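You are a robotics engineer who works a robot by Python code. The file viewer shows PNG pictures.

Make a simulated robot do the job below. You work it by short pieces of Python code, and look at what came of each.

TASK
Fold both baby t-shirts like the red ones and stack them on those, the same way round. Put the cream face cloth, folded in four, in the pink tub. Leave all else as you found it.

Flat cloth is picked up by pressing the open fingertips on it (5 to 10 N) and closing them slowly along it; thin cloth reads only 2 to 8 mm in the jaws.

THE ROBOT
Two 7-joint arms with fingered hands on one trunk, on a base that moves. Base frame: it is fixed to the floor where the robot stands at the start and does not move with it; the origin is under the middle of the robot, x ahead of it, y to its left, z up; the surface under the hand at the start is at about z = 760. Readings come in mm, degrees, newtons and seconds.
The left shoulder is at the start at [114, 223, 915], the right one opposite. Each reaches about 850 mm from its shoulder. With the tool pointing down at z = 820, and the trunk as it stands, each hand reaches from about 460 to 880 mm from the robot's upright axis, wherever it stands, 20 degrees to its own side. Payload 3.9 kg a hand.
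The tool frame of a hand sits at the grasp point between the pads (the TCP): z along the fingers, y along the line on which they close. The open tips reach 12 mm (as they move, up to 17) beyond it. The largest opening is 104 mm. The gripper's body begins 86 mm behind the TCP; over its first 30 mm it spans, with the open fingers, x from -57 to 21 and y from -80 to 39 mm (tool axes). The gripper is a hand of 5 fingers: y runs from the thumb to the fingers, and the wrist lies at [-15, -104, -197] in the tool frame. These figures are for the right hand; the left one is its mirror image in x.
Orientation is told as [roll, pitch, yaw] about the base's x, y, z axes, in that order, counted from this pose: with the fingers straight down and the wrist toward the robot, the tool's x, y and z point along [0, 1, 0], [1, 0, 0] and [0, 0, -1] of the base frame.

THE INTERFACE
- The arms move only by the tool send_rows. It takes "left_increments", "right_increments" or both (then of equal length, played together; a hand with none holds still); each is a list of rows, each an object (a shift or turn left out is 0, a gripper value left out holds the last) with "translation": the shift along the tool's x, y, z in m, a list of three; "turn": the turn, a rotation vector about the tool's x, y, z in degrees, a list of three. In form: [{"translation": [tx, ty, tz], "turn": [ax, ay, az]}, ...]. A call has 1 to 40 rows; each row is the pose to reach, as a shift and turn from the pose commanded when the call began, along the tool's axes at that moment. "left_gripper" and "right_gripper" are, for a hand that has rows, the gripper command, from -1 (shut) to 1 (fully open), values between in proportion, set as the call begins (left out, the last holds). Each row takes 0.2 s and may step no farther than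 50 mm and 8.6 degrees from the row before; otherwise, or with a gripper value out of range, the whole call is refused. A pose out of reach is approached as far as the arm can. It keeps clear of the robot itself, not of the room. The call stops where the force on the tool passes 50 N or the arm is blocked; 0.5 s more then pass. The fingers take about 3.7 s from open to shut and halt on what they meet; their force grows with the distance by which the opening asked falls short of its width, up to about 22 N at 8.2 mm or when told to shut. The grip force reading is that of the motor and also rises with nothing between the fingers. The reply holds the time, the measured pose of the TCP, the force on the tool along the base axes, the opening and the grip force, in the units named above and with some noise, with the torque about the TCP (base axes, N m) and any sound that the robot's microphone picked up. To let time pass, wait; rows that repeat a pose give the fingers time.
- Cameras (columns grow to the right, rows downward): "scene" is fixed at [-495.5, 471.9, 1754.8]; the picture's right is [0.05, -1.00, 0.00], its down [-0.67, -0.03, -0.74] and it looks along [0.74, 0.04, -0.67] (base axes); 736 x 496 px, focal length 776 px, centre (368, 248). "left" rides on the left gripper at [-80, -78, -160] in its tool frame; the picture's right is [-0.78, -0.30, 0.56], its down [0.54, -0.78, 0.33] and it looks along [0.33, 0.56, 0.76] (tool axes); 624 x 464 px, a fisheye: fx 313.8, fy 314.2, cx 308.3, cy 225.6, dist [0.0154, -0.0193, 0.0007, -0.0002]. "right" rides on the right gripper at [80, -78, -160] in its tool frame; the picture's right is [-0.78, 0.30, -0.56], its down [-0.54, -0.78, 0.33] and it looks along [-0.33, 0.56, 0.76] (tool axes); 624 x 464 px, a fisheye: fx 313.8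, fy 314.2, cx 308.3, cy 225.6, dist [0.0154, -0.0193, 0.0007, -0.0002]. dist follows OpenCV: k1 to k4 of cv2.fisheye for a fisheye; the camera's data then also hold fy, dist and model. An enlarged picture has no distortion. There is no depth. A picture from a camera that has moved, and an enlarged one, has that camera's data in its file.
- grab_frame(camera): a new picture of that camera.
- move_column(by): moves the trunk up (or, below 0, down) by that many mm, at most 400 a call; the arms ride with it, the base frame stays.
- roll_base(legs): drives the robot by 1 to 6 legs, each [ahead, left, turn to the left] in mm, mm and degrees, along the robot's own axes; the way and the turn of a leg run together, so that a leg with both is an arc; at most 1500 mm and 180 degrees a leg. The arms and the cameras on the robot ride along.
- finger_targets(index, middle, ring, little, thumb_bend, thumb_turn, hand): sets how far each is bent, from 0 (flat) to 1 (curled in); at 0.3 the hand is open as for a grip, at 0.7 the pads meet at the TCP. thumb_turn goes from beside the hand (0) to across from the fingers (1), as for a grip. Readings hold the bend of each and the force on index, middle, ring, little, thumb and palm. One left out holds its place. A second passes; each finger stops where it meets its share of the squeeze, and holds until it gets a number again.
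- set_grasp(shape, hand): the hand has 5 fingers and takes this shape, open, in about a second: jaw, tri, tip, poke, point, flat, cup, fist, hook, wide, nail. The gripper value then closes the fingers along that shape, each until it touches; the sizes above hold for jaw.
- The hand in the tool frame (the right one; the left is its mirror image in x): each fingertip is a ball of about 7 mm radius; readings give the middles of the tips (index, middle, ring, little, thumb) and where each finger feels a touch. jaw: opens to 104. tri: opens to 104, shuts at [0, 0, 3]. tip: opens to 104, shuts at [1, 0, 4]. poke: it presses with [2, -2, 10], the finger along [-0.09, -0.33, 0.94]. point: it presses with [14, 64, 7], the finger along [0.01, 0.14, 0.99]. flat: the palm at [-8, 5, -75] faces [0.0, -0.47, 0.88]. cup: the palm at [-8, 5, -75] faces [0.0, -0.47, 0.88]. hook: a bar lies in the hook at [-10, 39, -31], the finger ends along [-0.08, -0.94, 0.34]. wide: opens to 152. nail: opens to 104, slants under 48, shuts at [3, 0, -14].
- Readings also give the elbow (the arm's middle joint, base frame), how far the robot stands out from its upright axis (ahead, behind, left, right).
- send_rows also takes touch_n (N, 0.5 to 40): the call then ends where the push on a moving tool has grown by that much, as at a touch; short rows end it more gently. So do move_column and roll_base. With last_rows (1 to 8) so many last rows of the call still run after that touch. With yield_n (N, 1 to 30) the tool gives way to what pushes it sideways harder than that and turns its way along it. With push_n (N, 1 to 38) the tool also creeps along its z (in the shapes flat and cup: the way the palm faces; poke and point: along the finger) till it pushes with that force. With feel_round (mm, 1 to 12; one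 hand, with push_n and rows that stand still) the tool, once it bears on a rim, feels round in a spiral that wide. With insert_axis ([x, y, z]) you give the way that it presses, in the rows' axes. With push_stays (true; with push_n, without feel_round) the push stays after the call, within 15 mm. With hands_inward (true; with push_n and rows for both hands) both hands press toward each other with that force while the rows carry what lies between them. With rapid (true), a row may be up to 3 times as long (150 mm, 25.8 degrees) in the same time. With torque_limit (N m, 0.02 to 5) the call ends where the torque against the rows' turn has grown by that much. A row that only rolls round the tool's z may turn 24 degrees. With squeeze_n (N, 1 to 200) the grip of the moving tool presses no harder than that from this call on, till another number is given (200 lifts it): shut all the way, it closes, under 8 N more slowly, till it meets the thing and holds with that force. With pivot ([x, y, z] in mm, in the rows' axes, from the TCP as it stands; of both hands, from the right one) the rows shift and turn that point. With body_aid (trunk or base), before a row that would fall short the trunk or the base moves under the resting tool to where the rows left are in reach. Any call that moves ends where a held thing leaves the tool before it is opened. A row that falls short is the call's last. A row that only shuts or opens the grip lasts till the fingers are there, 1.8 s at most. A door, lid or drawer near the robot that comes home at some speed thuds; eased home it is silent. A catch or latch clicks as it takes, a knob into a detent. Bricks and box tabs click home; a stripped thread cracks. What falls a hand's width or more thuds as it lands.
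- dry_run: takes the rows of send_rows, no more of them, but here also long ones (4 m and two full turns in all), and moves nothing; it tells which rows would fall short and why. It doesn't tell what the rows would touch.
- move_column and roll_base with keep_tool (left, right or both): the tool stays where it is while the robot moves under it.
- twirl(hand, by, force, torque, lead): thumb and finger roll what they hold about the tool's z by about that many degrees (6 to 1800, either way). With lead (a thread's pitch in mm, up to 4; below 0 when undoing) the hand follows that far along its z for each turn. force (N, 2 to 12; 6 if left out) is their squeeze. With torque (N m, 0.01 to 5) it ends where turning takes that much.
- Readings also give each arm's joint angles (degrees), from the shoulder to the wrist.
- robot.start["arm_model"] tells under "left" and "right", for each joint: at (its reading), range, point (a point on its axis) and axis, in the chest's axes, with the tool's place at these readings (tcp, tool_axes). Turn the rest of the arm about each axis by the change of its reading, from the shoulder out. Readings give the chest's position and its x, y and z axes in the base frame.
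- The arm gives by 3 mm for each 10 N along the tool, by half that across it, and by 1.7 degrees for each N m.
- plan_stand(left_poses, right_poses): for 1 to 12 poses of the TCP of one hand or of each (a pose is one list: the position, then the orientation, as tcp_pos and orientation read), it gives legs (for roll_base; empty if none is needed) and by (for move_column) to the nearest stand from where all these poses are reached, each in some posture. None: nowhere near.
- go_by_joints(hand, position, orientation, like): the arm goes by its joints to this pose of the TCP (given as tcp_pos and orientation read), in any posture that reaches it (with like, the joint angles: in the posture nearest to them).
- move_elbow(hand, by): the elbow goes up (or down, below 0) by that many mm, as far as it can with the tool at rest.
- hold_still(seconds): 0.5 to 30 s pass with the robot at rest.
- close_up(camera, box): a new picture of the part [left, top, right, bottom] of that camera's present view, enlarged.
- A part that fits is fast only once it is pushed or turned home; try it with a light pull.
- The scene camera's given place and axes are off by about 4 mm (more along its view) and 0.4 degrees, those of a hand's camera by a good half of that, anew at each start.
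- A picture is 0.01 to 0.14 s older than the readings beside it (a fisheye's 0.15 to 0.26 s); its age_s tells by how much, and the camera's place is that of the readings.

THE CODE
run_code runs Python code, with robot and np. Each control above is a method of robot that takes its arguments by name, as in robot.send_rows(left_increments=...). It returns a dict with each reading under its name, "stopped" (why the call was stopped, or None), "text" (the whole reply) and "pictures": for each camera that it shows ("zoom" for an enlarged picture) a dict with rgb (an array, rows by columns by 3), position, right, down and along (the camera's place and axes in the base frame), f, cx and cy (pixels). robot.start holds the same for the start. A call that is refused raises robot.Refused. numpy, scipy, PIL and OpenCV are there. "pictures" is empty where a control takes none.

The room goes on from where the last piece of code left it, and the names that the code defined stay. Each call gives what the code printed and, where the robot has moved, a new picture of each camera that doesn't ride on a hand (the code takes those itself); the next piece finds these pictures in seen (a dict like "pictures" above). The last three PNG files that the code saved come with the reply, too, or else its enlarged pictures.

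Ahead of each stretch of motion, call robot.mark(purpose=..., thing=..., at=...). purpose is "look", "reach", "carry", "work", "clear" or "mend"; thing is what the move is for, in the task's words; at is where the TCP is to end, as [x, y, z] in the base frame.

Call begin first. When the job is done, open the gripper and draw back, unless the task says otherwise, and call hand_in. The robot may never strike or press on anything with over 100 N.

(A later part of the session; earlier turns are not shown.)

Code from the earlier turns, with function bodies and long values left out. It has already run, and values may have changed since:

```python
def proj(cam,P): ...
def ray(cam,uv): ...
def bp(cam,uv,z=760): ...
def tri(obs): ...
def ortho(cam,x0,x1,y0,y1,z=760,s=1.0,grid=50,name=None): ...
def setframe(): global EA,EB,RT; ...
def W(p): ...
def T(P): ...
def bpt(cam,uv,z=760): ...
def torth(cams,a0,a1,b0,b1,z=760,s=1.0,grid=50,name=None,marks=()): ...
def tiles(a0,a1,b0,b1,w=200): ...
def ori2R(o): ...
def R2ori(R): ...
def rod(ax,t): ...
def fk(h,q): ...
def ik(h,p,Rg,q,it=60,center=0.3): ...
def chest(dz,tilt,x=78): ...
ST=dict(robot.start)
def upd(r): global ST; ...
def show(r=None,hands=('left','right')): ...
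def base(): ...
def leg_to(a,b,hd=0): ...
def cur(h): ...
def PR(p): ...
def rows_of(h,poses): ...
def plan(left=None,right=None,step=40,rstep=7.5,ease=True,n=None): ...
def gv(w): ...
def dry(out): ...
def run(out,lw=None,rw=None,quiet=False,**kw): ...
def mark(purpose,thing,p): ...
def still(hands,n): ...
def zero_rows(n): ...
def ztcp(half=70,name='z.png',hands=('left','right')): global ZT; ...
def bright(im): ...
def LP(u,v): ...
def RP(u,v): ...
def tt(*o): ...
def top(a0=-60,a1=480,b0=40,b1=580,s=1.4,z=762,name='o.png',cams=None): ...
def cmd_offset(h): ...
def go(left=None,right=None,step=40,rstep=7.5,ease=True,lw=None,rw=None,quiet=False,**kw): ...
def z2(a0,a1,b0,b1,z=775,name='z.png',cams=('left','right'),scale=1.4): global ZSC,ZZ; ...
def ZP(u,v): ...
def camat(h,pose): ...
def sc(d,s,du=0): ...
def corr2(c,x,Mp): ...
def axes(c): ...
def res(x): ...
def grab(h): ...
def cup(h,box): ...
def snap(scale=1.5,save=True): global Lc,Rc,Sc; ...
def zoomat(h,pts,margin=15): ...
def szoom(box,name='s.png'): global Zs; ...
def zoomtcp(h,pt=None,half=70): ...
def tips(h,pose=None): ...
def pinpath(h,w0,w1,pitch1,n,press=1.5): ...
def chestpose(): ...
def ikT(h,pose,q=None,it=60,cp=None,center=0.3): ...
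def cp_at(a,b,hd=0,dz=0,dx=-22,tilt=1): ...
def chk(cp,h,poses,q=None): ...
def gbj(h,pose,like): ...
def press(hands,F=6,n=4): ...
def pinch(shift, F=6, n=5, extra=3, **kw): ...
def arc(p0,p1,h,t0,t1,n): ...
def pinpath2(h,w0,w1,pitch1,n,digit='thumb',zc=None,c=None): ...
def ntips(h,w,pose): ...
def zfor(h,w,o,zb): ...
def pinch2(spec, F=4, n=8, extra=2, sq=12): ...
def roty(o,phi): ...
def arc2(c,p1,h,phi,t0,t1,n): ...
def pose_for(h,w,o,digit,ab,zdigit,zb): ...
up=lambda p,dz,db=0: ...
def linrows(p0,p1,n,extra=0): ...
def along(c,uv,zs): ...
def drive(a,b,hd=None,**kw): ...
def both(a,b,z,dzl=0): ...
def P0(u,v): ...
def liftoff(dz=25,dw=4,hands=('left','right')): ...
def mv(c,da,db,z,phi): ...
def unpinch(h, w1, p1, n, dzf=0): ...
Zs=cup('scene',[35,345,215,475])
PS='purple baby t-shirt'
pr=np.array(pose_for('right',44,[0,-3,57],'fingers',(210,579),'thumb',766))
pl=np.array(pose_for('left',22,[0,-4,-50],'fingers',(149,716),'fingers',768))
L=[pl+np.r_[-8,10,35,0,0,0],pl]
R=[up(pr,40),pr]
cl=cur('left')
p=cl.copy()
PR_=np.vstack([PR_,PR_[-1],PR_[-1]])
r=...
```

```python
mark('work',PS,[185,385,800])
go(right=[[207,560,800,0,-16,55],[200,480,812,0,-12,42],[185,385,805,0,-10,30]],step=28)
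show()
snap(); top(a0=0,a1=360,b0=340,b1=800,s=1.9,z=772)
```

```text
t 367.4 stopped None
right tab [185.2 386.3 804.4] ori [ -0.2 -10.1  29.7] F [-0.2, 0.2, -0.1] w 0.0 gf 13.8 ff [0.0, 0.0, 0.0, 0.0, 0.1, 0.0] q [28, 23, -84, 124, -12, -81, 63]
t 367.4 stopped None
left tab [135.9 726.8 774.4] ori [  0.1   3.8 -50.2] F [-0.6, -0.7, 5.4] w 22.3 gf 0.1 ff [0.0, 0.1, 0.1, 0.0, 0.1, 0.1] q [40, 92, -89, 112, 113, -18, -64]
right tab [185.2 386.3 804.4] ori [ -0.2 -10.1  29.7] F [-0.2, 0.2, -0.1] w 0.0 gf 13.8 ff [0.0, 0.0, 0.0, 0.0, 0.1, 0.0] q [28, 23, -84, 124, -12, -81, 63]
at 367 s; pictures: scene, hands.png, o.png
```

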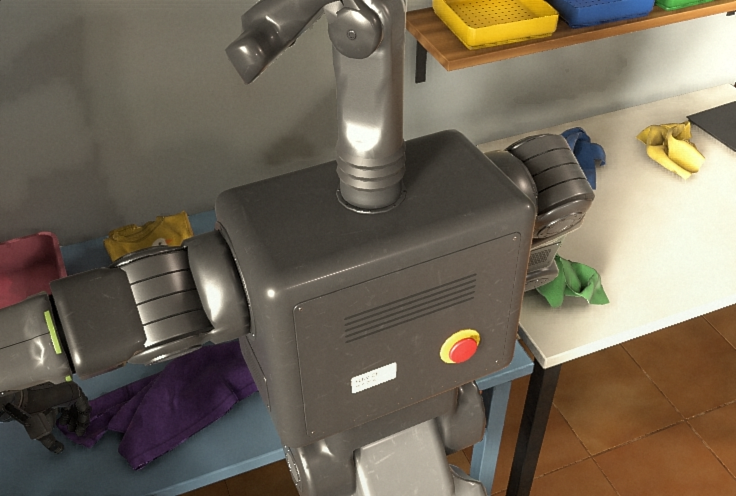

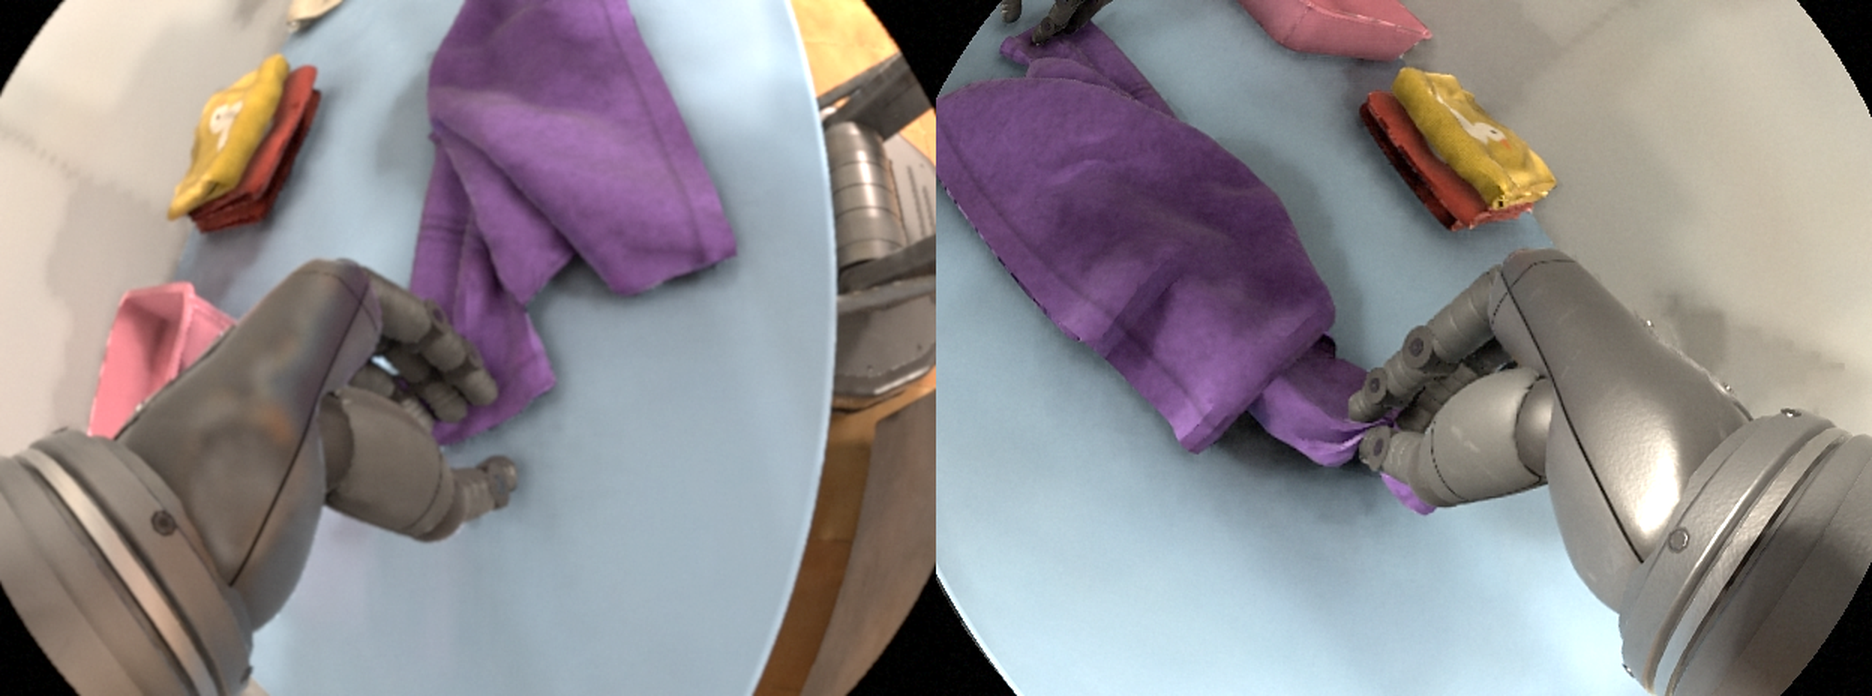

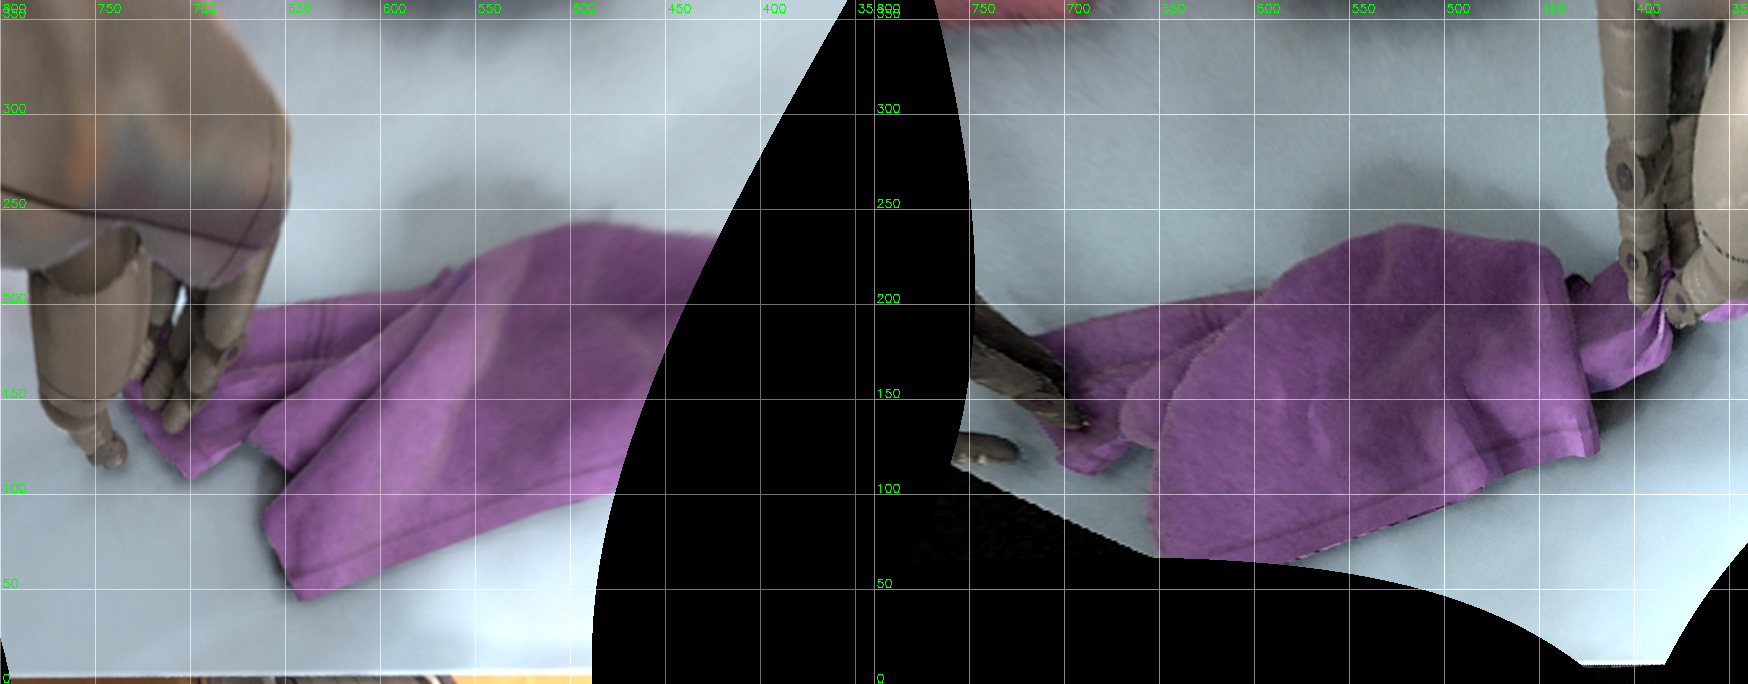

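```python
cl=cur('left')
mark('reach',PS,[195,630,775])
L=[up(cl,40),[190,655,850,0,2,-15]]
print(dry(plan(left=L+[[195,632,776,0,3,-5]]))[:300])
go(left=L,lw=42)
snap(); z2(130,260,520,720,z=770); top(a0=0,a1=360,b0=340,b1=800,s=1.9,z=768)
```

```text
every row is in reach
left fingertips at the last pose, as now bent (base frame): [[271.0, 901.0, 769.0], [265.0, 917.0, 769.0], [260.0, 933.0, 773.0], [258.0, 947.0, 785.0], [234.0, 894.0, 772.0]]
t 369.9 stopped None
left tab [190.1 655.1 848.4] ori [  0.1   2.1 -14.8] F [-0.1, -0.4, 0.1] w 41.0 gf 0.1 ff [0.0, 0.0, 0.1, 0.0, 0.0, 0.0] q [46, 90, -83, 134, 30, -38, 54]
at 370 s; pictures: scene, hands.png, z.png, o.png
```

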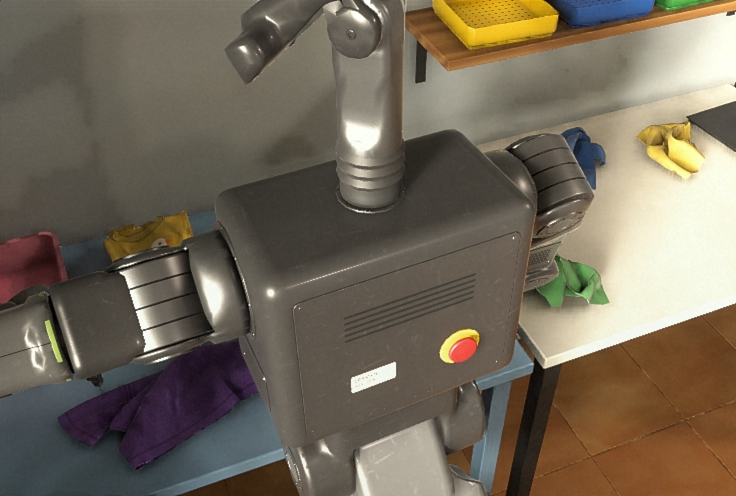

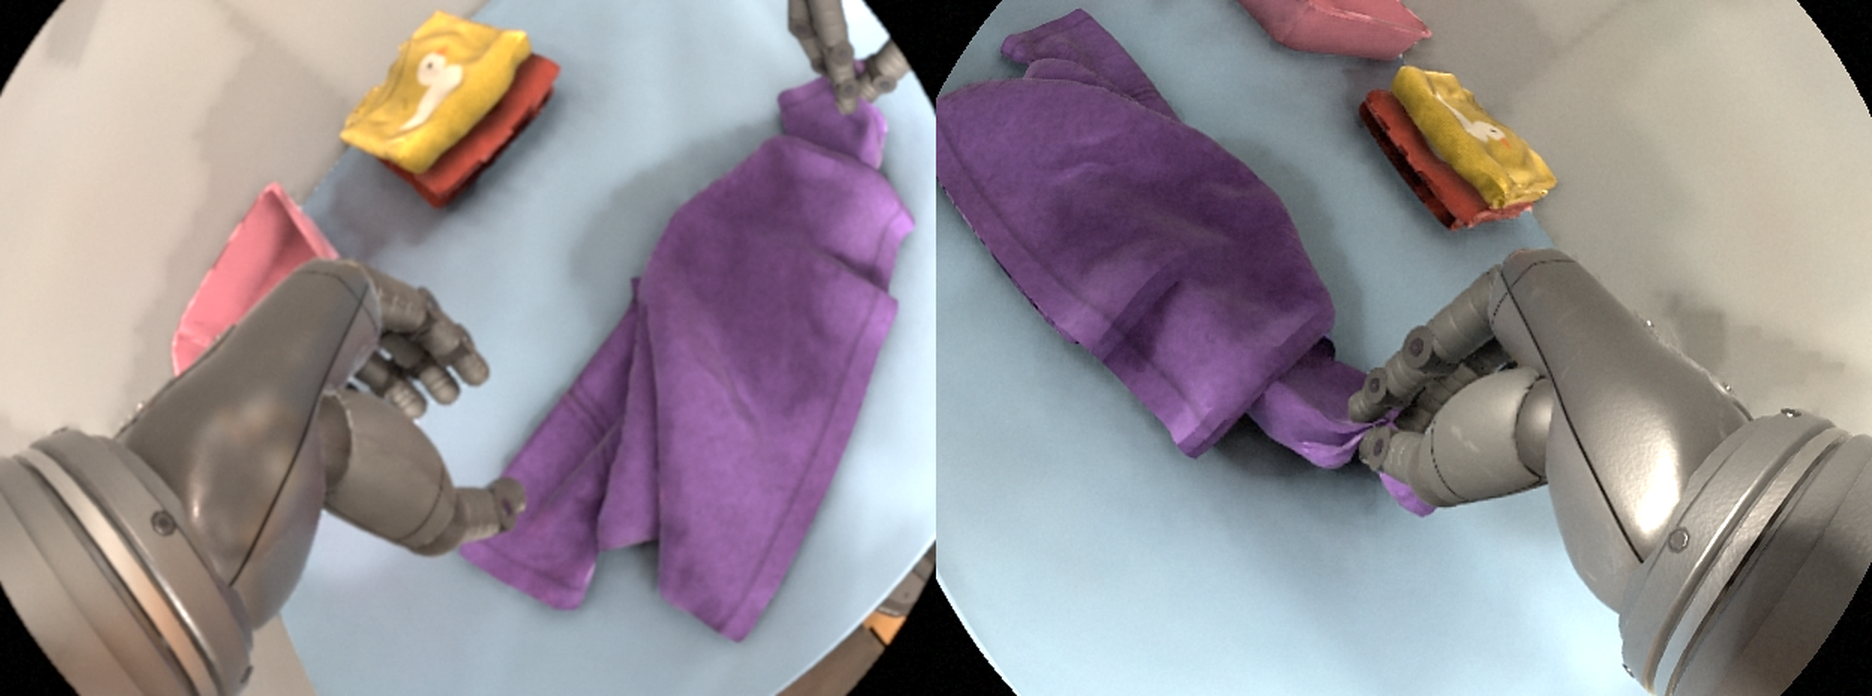

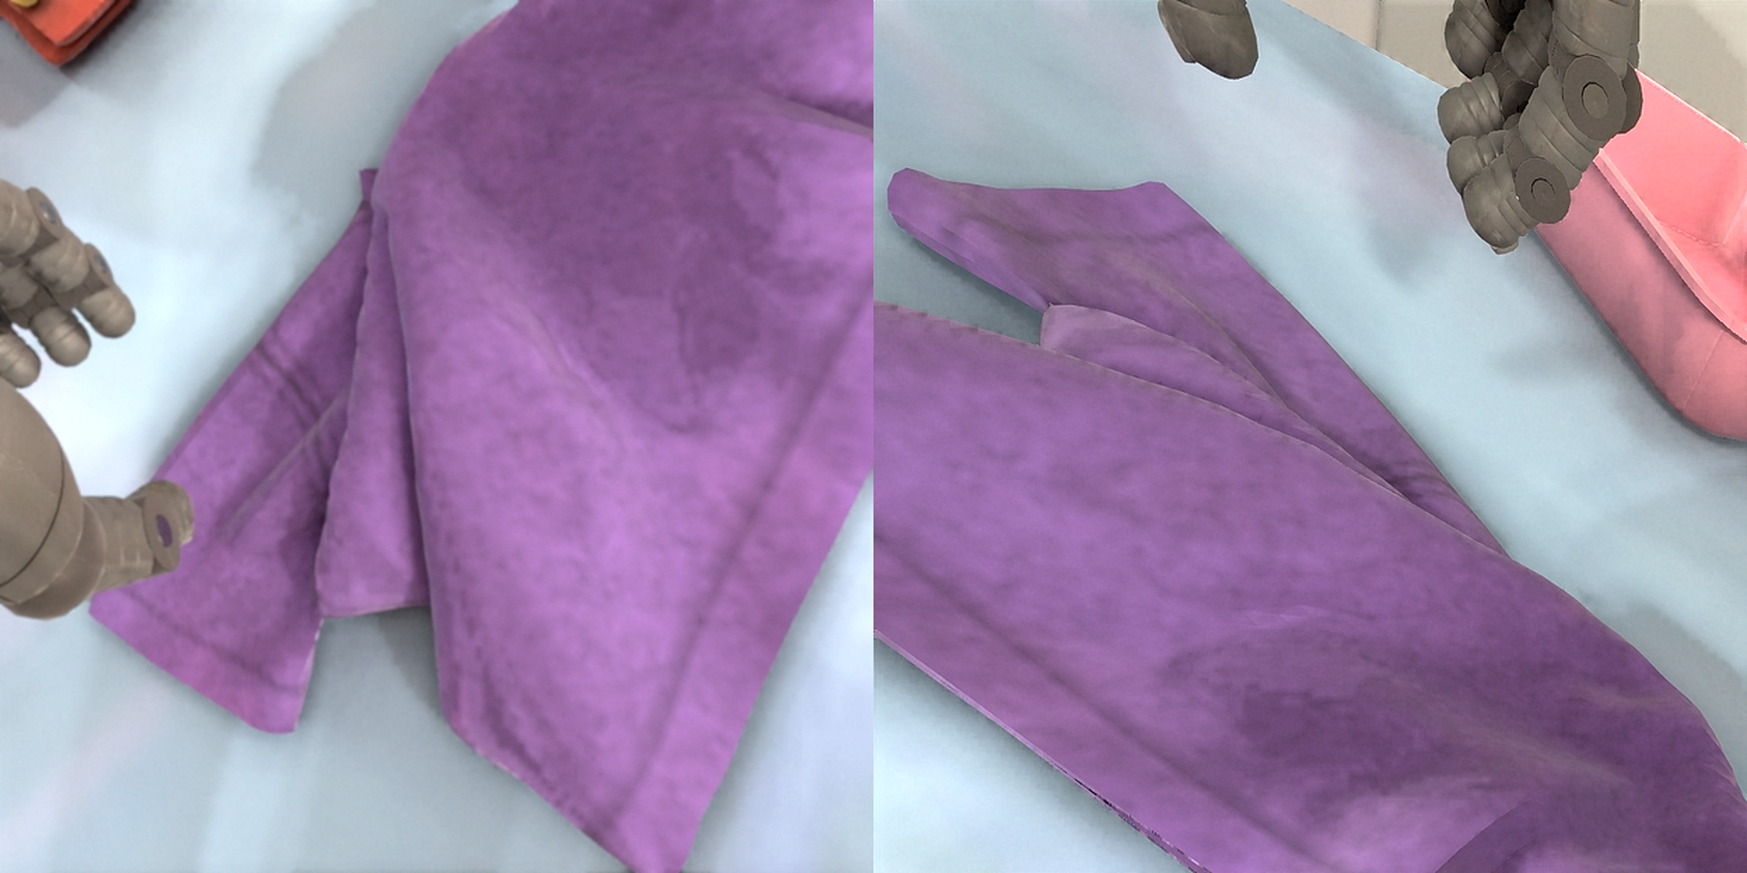

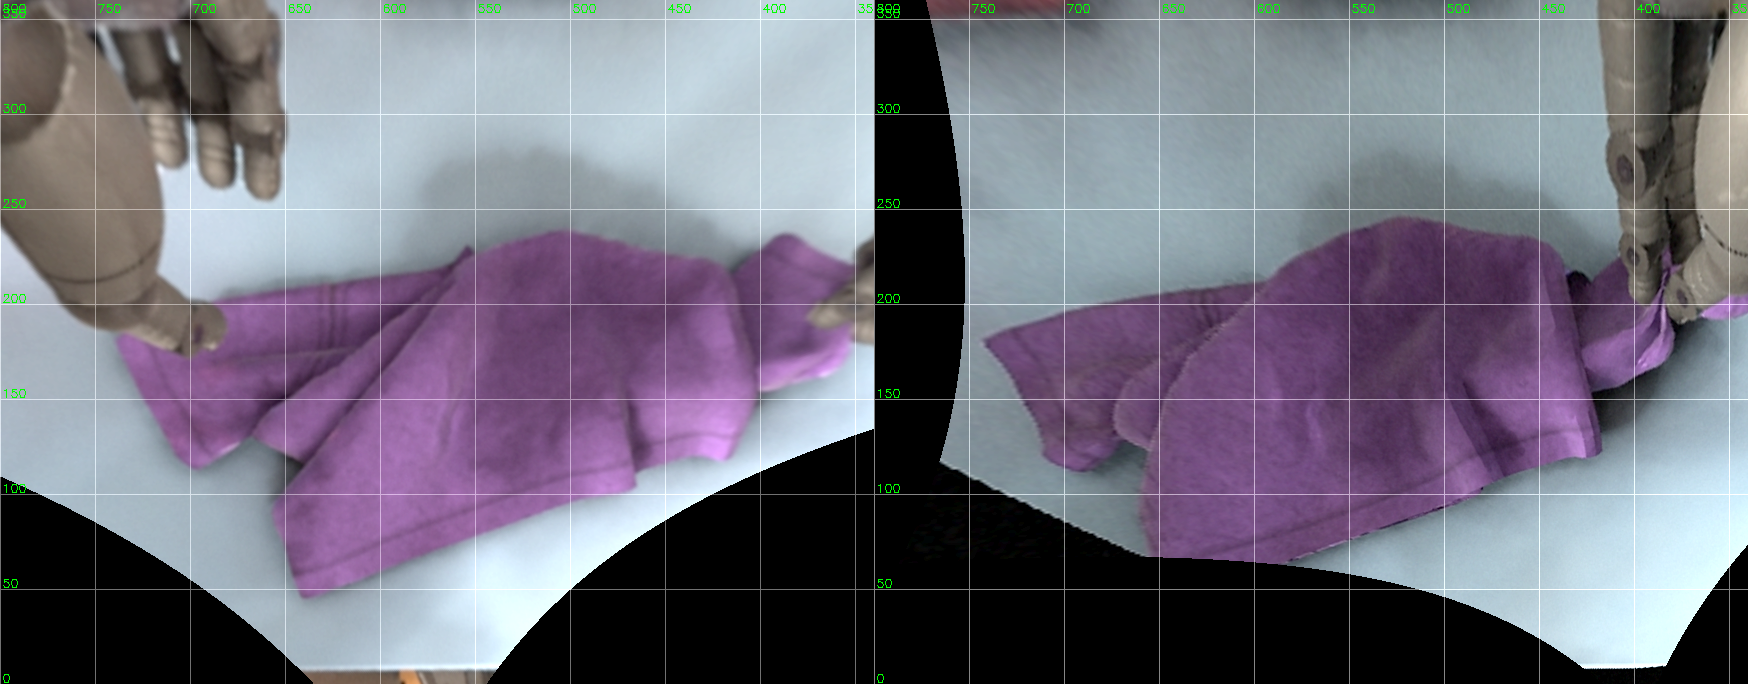

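```python
pl=np.array(pose_for('left',44,[0,4,2],'thumb',(176,634),'thumb',769))
print(pl.round(),ntips('left',44,pl).round())
go(left=[pl+np.r_[4,2,30,0,0,0],pl],lw=44,step=30)
r=press(['left'],F=5,n=4); show(r,('left',))
r=pinch2({'left':('thumb',8)},F=4,n=8,extra=2,sq=14)
snap(); ztcp(60,hands=('left',))
```

```text
[206. 635. 777.   0.   4.   2.] [[234. 630. 771.]
 [234. 647. 771.]
 [235. 664. 775.]
 [236. 679. 787.]
 [176. 634. 776.]]
t 371.3 stopped None
left tab [205.6 635.  776.3] ori [0.2 4.1 1.8] F [0.0, -0.3, 0.1] w 42.5 gf 0.1 ff [0.1, 0.0, 0.0, 0.0, 0.1, 0.0] q [39, 74, -84, 127, 13, -53, 79]
t 372.3 stopped None
left tab [206.6 635.8 774. ] ori [0.2 3.7 1.9] F [-0.5, 0.8, 4.9] w 42.5 gf 0.0 ff [4.3, 0.5, 0.0, 0.1, 0.0, 0.0] q [38, 74, -84, 126, 12, -53, 80]
t 374.7 stopped None
left tab [185.8 634.1 773.3] ori [-0.2  8.3  2. ] F [0.6, -0.7, 1.7] w 0.0 gf 14.0 ff [0.0, 0.1, 0.0, 0.1, 0.0, 0.0] q [39, 75, -84, 128, 18, -54, 77]
at 375 s; pictures: scene, hands.png, z.png
```

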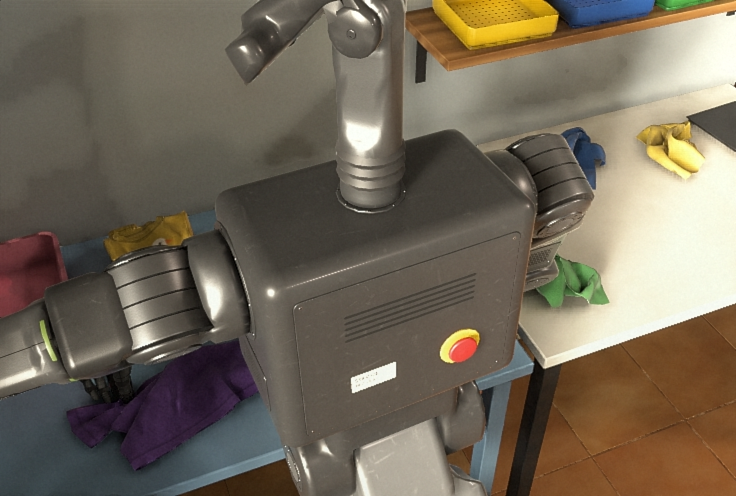

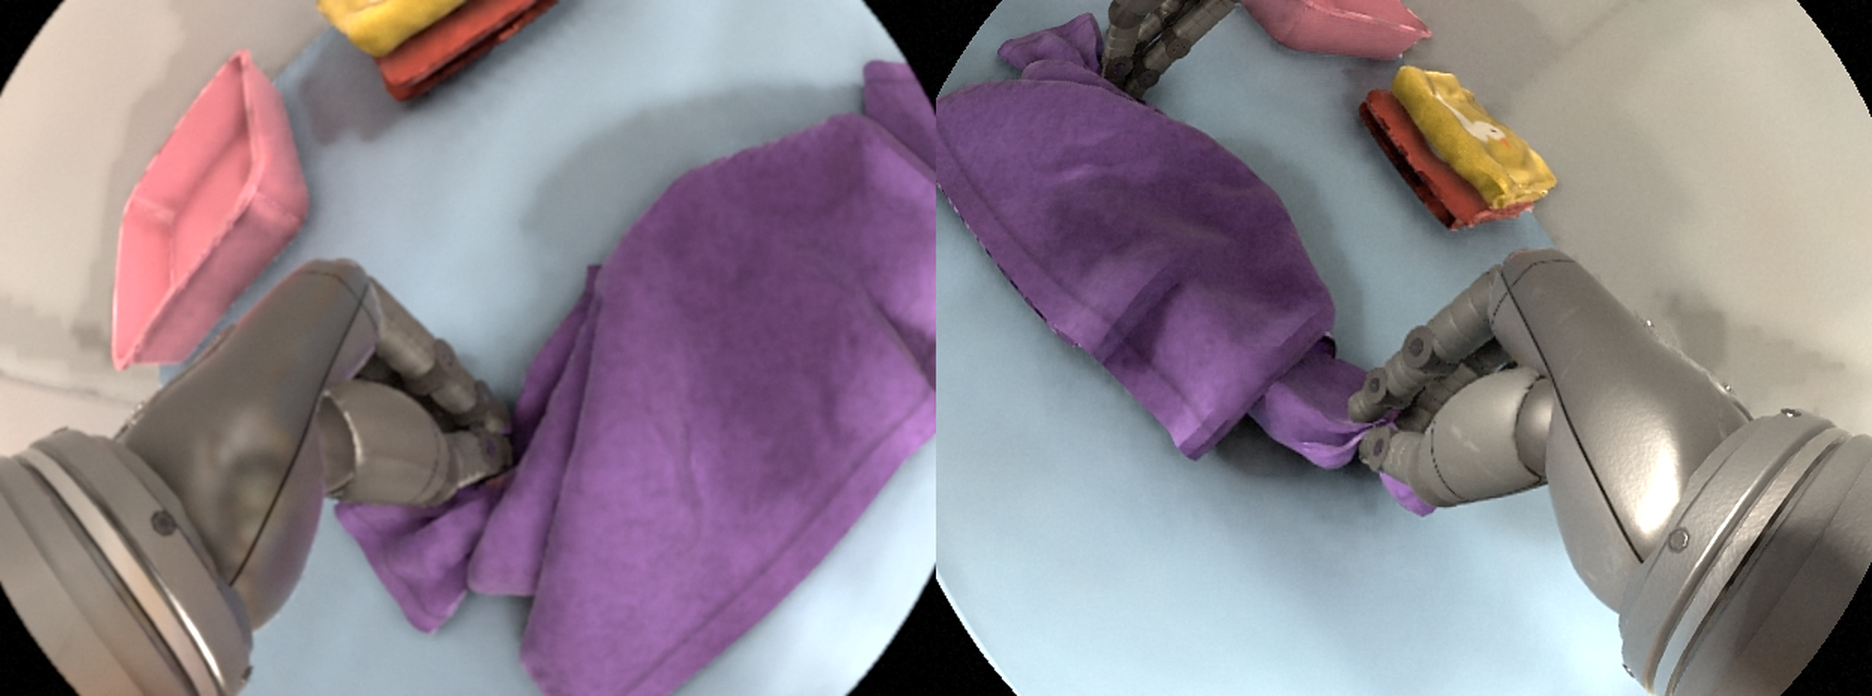

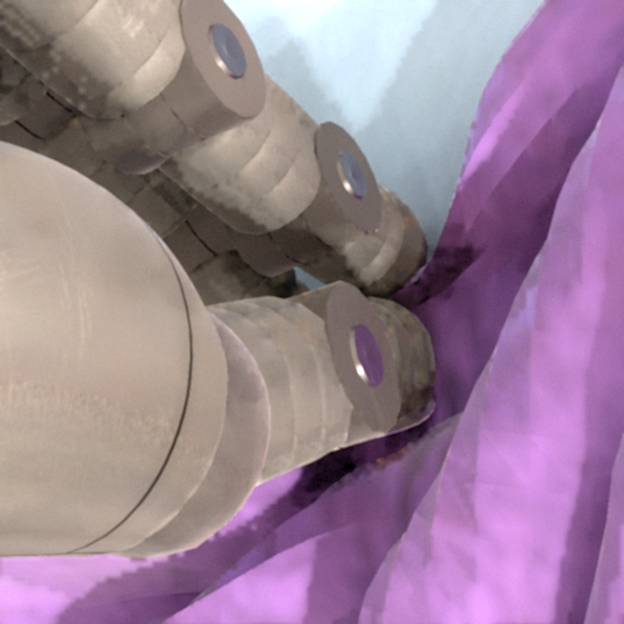

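```python
mark('work',PS,[230,620,880])
go(left=[[190,634,800,0,4,0],[225,615,870,0,-8,-10]],right=[[192,375,815,0,-10,28],[225,345,865,0,-14,22]],step=28)
snap()
```

```text
t 376.9 stopped None
left tab [224.9 615.4 868.7] ori [  0.3  -8.  -10.2] F [-0.2, -0.6, -0.2] w 0.0 gf 14.3 ff [0.0, 0.0, 0.1, 0.0, 0.1, 0.0] q [42, 84, -79, 138, 10, -46, 73]
right tab [224.1 345.3 865.1] ori [ -0.  -14.   22.2] F [-0.2, 0.3, -0.3] w 0.0 gf 14.0 ff [0.0, 0.0, 0.0, 0.0, 0.1, 0.0] q [32, 27, -78, 133, -10, -88, 64]
at 377 s; pictures: scene, hands.png
```

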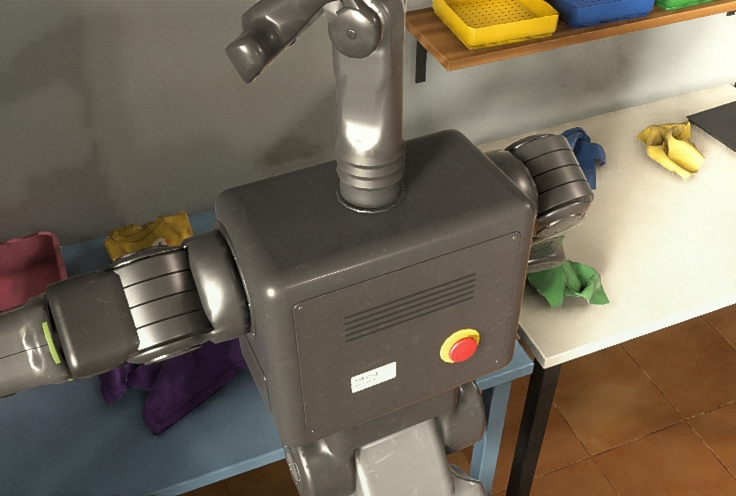

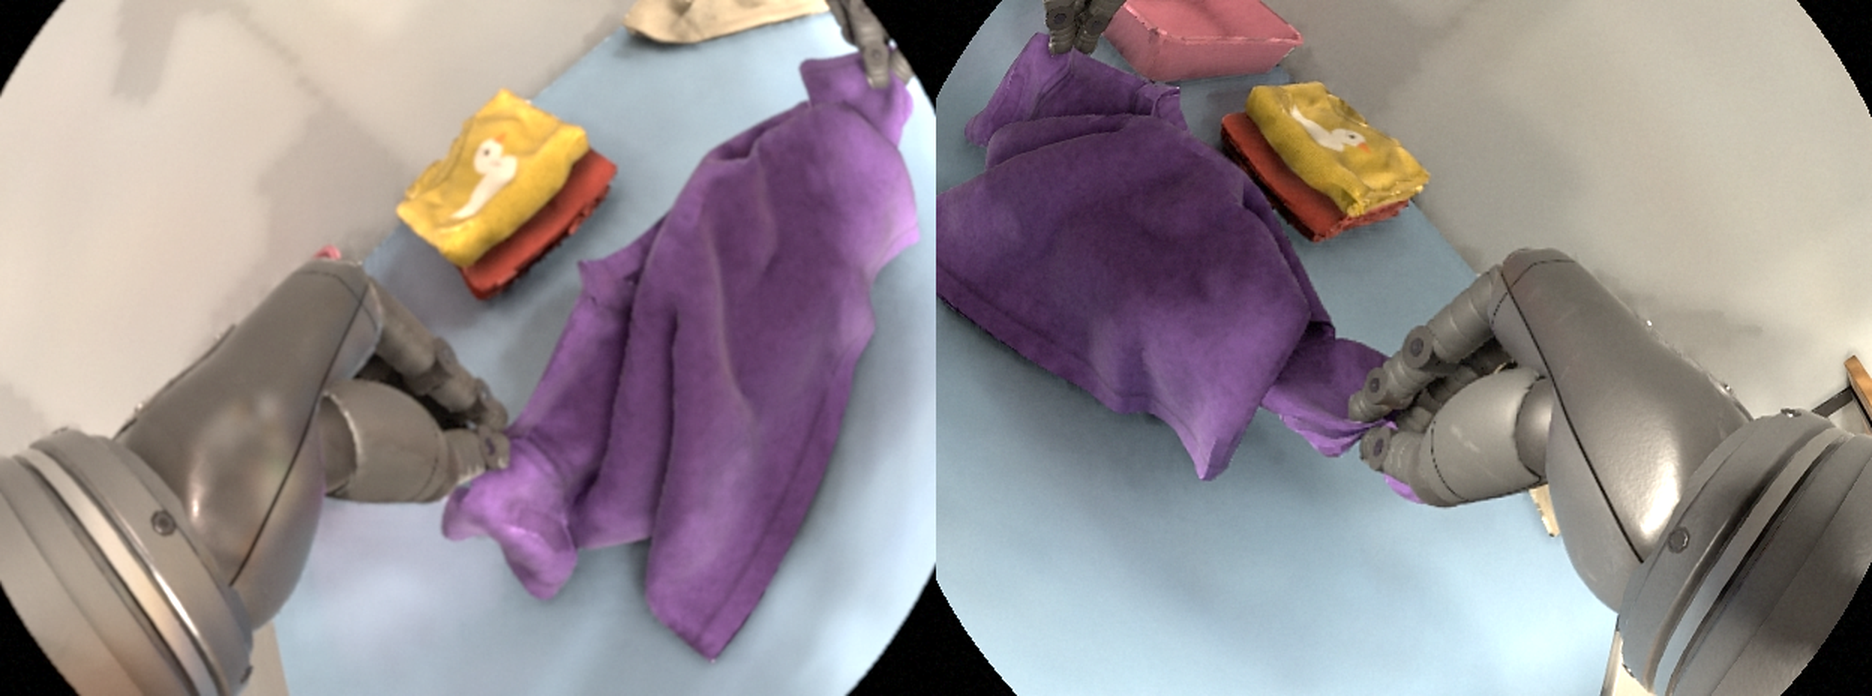

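```python
L=[[280,560,980,0,-20,-15],[320,500,1110,0,-35,-20]]; R=[[285,285,980,0,-24,20],[320,222,1095,0,-35,20]]
mark('work',PS,R[-1])
go(left=L,right=R,step=35)
snap(); szoom([60,80,330,330])
```

```text
Traceback (most recent call last):
  File "code155", line 3, in <module>
    go(left=L,right=R,step=35)
    ~~^^^^^^^^^^^^^^^^^^^^^^^^
  File "code18", line 16, in go
    raise RuntimeError(t)
RuntimeError: left hand would fall short: row 6, 7, 8, 9, 10 (row 6: joint 4 at its end (1 is at the shoulder); short by 12.0 mm and 1.0 degrees; the last pose is in reach with the trunk moved by 50.0 mm; with body_aid the robot looks for a place from which the rows are in reach)
right hand would fall short: row 6, 7, 8, 9, 10 (row 6: joint 4 at its end (1 is at the shoulder); short by 33.0 mm and 3.0 degrees; the last pose is in reach with the trunk moved by -200.0 mm; with body_aid the robot looks for a place from which the rows are in reach)
left fingertips at the last pose, as now bent (base frame): [[429.0, 827.0, 1109.0], [424.0, 843.0, 1107.0], [420.0, 860.0, 1109.0], [413.0, 875.0, 1121.0], [417.0, 832.0, 1103.0]]
right fingertips at the last pose, as now bent (base frame): [[531.0, 587.0, 1092.0], [548.0, 574.0, 1092.0], [557.0, 559.0, 1094.0], [564.0, 544.0, 1106.0], [533.0, 573.0, 1086.0]]
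at 377 s; pictures: scene
```

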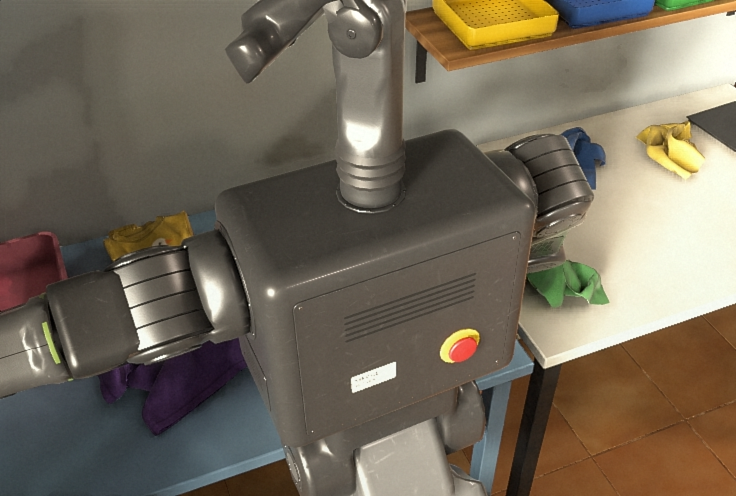

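```python
drive(-202,299,0,keep_tool='both')
go(left=L,right=R,step=35)
snap(); szoom([60,80,330,330])
```

```text
t 380.1 stopped None
left tab [226.3 613.9 868.9] ori [ -0.   -7.7 -10.7] F [-0.2, -0.7, -0.1] w 0.0 gf 14.1 ff [0.0, 0.1, 0.1, 0.0, 0.1, 0.0] q [49, 78, -75, 120, 30, -40, 58]
right tab [224.9 343.5 864.7] ori [  0.2 -14.1  21.7] F [0.0, -0.1, -0.2] w 0.0 gf 14.4 ff [0.0, 0.0, 0.0, 0.0, 0.0, 0.0] q [41, 20, -71, 113, 3, -75, 58]
base [-1.992e+02  3.055e+02 -3.000e-01]
t 383.7 stopped None
left tab [ 319.5  500.  1110.4] ori [ -0.2 -34.9 -19.7] F [-0.9, -0.1, 0.1] w 0.0 gf 13.8 ff [0.0, 0.0, 0.0, 0.0, 0.0, 0.0] q [69, 67, -62, 125, 35, -46, 55]
right tab [ 320.1  221.3 1095. ] ori [ -0.  -35.2  20.1] F [-0.2, 0.1, -0.4] w 0.0 gf 14.0 ff [0.1, 0.0, 0.0, 0.0, 0.0, 0.0] q [56, 39, -51, 125, 20, -68, 50]
at 385 s; pictures: scene, hands.png, s.png
```

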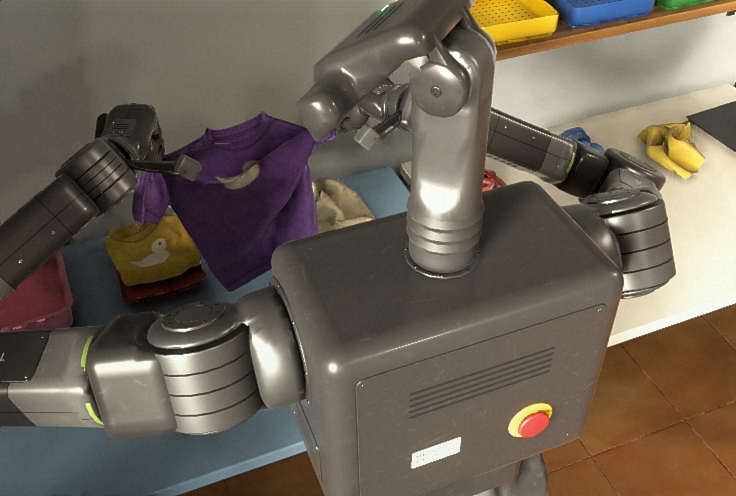

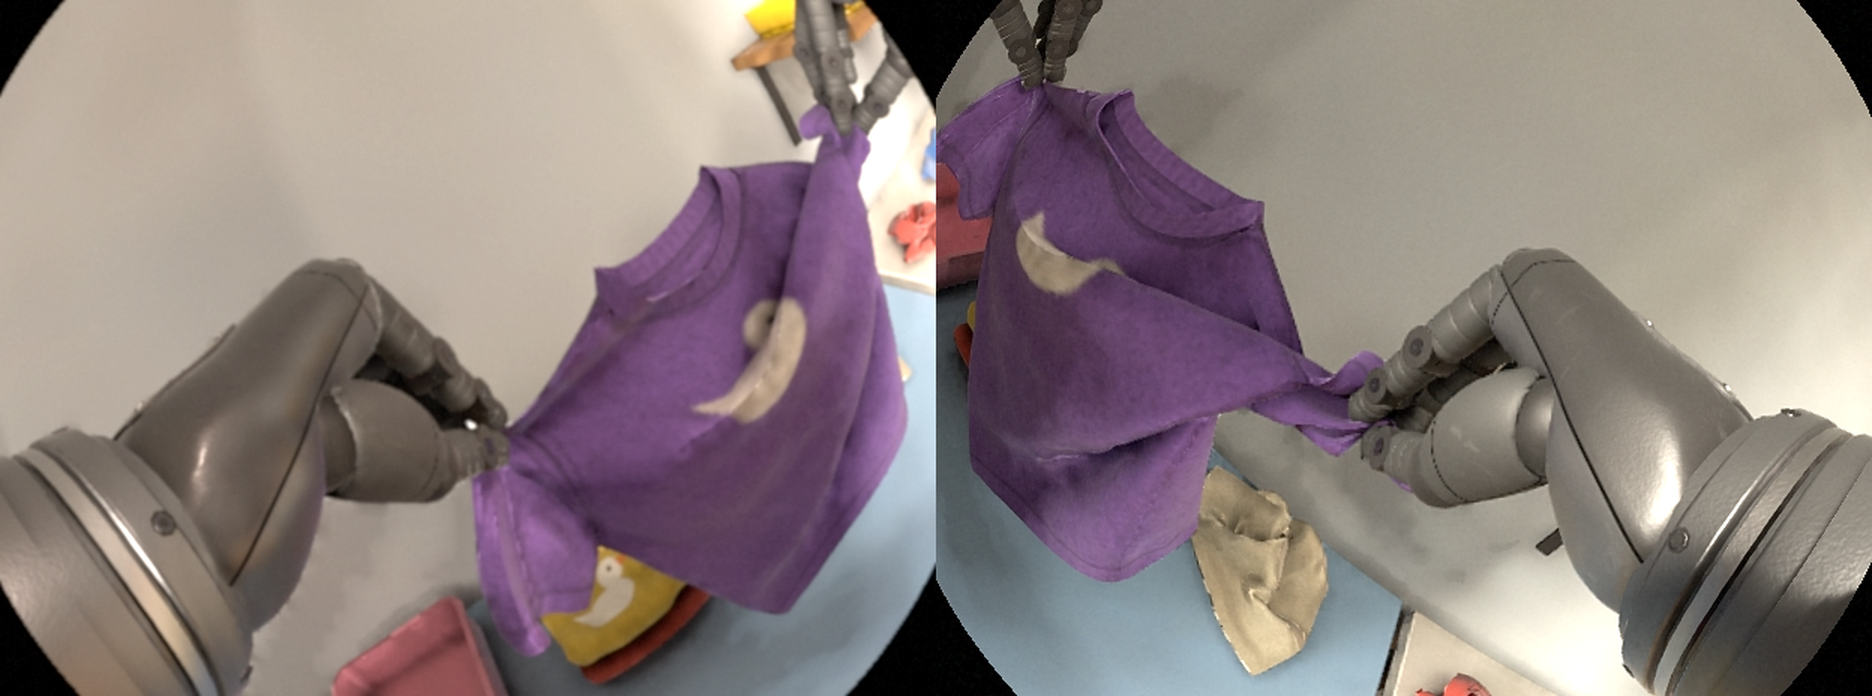

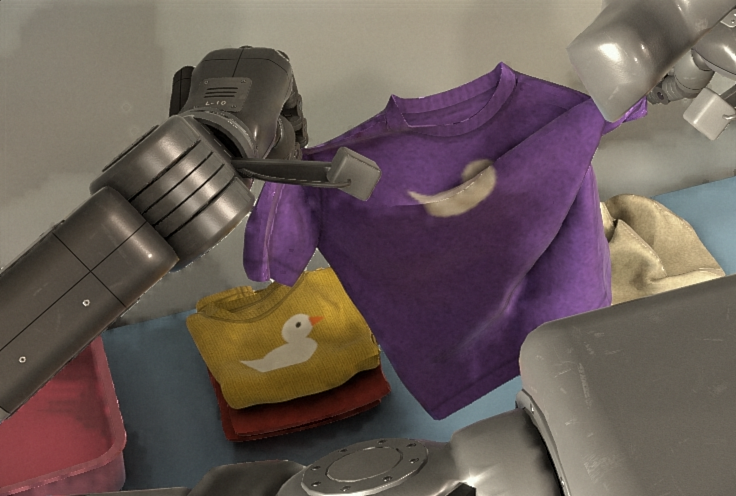

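```python
tt(LP(597,268),RP(1130,90),(Zs,(391,95)))
tt(LP(702,167),RP(1262,202),(Zs,(502,62)))
tt(LP(783,612),RP(970,465),(Zs,(438,419)))
tt(LP(903,420),RP(1195,535))
tt(LP(865,510),RP(1110,582))
tt(LP(694,408),RP(1041,211),(Zs,(407,192)))
ztcp(90,hands=('right',))
```

```text
[ 324.  418. 1128.] [0.9 0.3 1.1]
[ 347.  329. 1122.] [0.1 0.1 0.2]
[298. 430. 818.] [0.6 1.  0.6]
[319. 266. 909.] [33.5 33.5]
[348. 293. 751.] [13.6 13.6]
[ 305.  421. 1054.] [1.  0.5 1.2]
at 385 s; pictures: z.png
```

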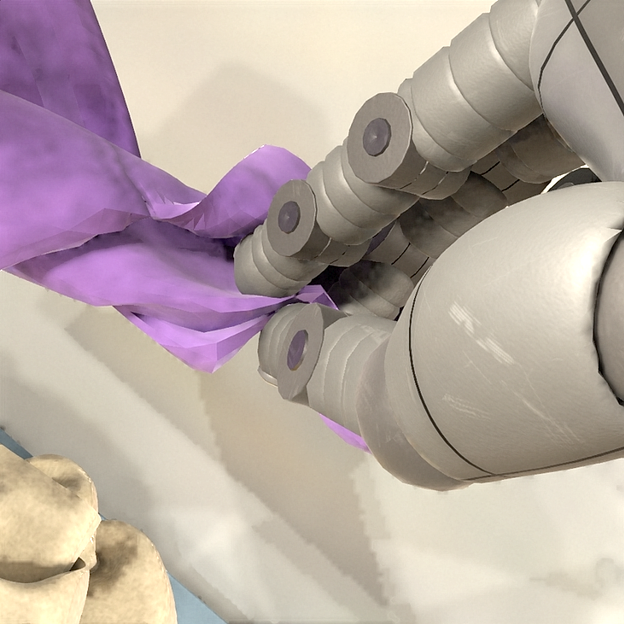

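```python
mark('work',PS,[100,170,785])
go(left=[[378,458,1098,0,-40,-20]],right=[[385,178,1040,0,-45,20]],step=25)
snap(); szoom([130,90,370,320])
```

```text
t 387.0 stopped None
left tab [ 378.3  456.7 1097.8] ori [  0.2 -40.2 -20.5] F [-1.1, 0.0, 0.1] w 0.0 gf 14.3 ff [0.1, 0.0, 0.0, 0.0, 0.1, 0.1] q [65, 54, -62, 115, 22, -44, 57]
right tab [ 384.9  178.1 1040.1] ori [  0.5 -44.7  19.6] F [0.1, 0.0, -0.1] w 0.0 gf 14.0 ff [0.1, 0.0, 0.0, 0.0, 0.1, 0.1] q [45, 42, -49, 112, 6, -40, 53]
at 388 s; pictures: scene, hands.png, s.png
```

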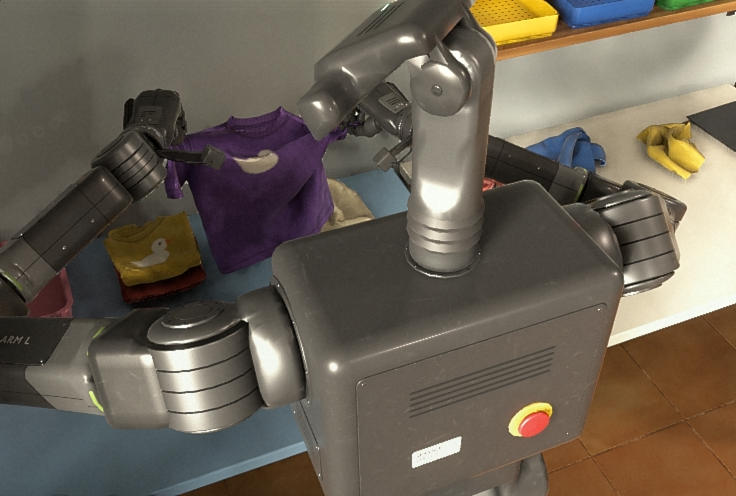

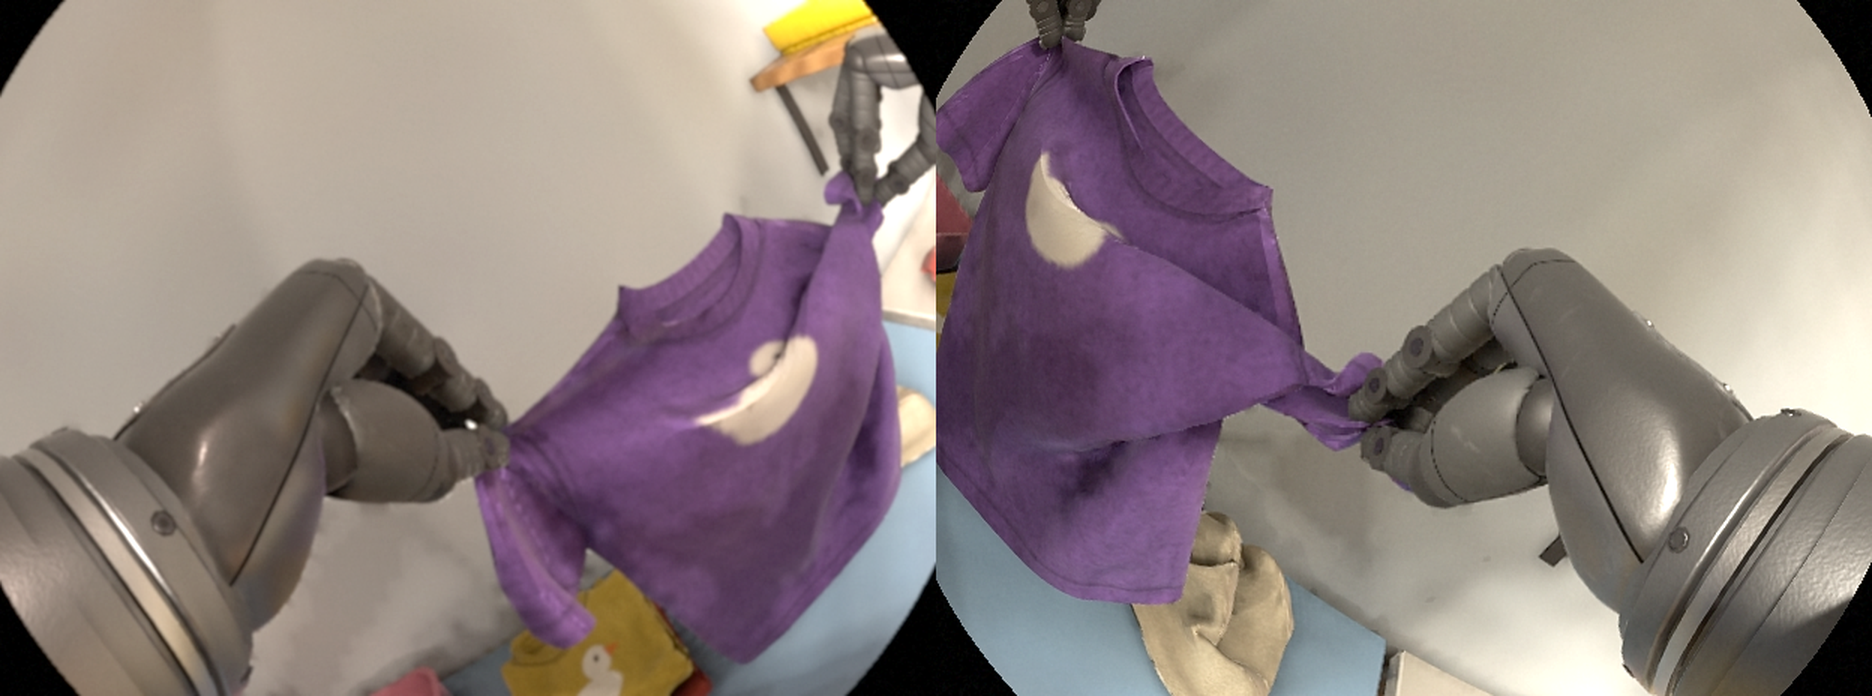

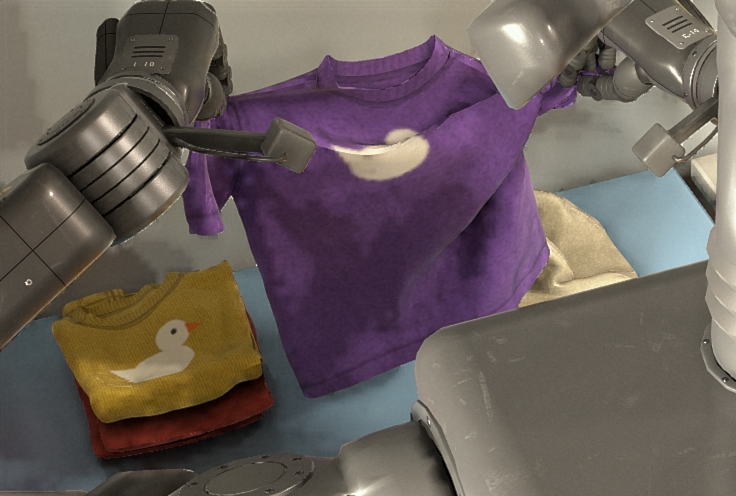

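```python
tt(LP(742,663),(Zs,(305,397))); tt(RP(1181,601),(Zs,(549,250))); tt(RP(1181,601),LP(900,470))
tt(LP(620,286),RP(1152,58),(Zs,(328,55))); tt(LP(724,214),RP(1270,187),(Zs,(434,36)))
```

```text
[383. 429. 784.] [1.2 1.2]
[401. 203. 859.] [1. 1.]
[404. 213. 818.] [24.9 24.9]
[ 381.  371. 1105.] [0.5 0.2 0.5]
[ 408.  285. 1086.] [1.  0.6 0.5]
at 388 s; pictures: none, as the robot has not moved
```

```python
L=[[374,457,1078,0,-40,-20],[215,457,925,0,-32,-24],[75,457,800,0,-24,-28],[56,457,783,0,-22,-28]]
R=[[384,188,985,0,-45,20],[285,192,880,0,-42,20],[190,195,798,0,-38,20],[172,195,786,0,-35,20]]
go(left=L,right=R,step=30)
snap(); top(a0=-40,a1=440,b0=80,b1=580,s=1.7,z=768)
```

```text
t 393.4 stopped None
left tab [ 56.  457.3 783.7] ori [  0.1 -21.8 -27.8] F [0.1, -0.9, 0.6] w 0.0 gf 13.6 ff [0.0, 0.0, 0.1, 0.0, 0.0, 0.1] q [4, 65, -72, 132, -45, -43, 87]
right tab [172.6 194.3 785.2] ori [ -0.6 -35.2  20.2] F [-0.7, 0.4, 0.2] w 0.0 gf 14.1 ff [0.0, 0.0, 0.1, 0.0, 0.0, 0.1] q [-9, 35, -39, 116, -43, -29, 66]
at 394 s; pictures: scene, hands.png, o.png
```

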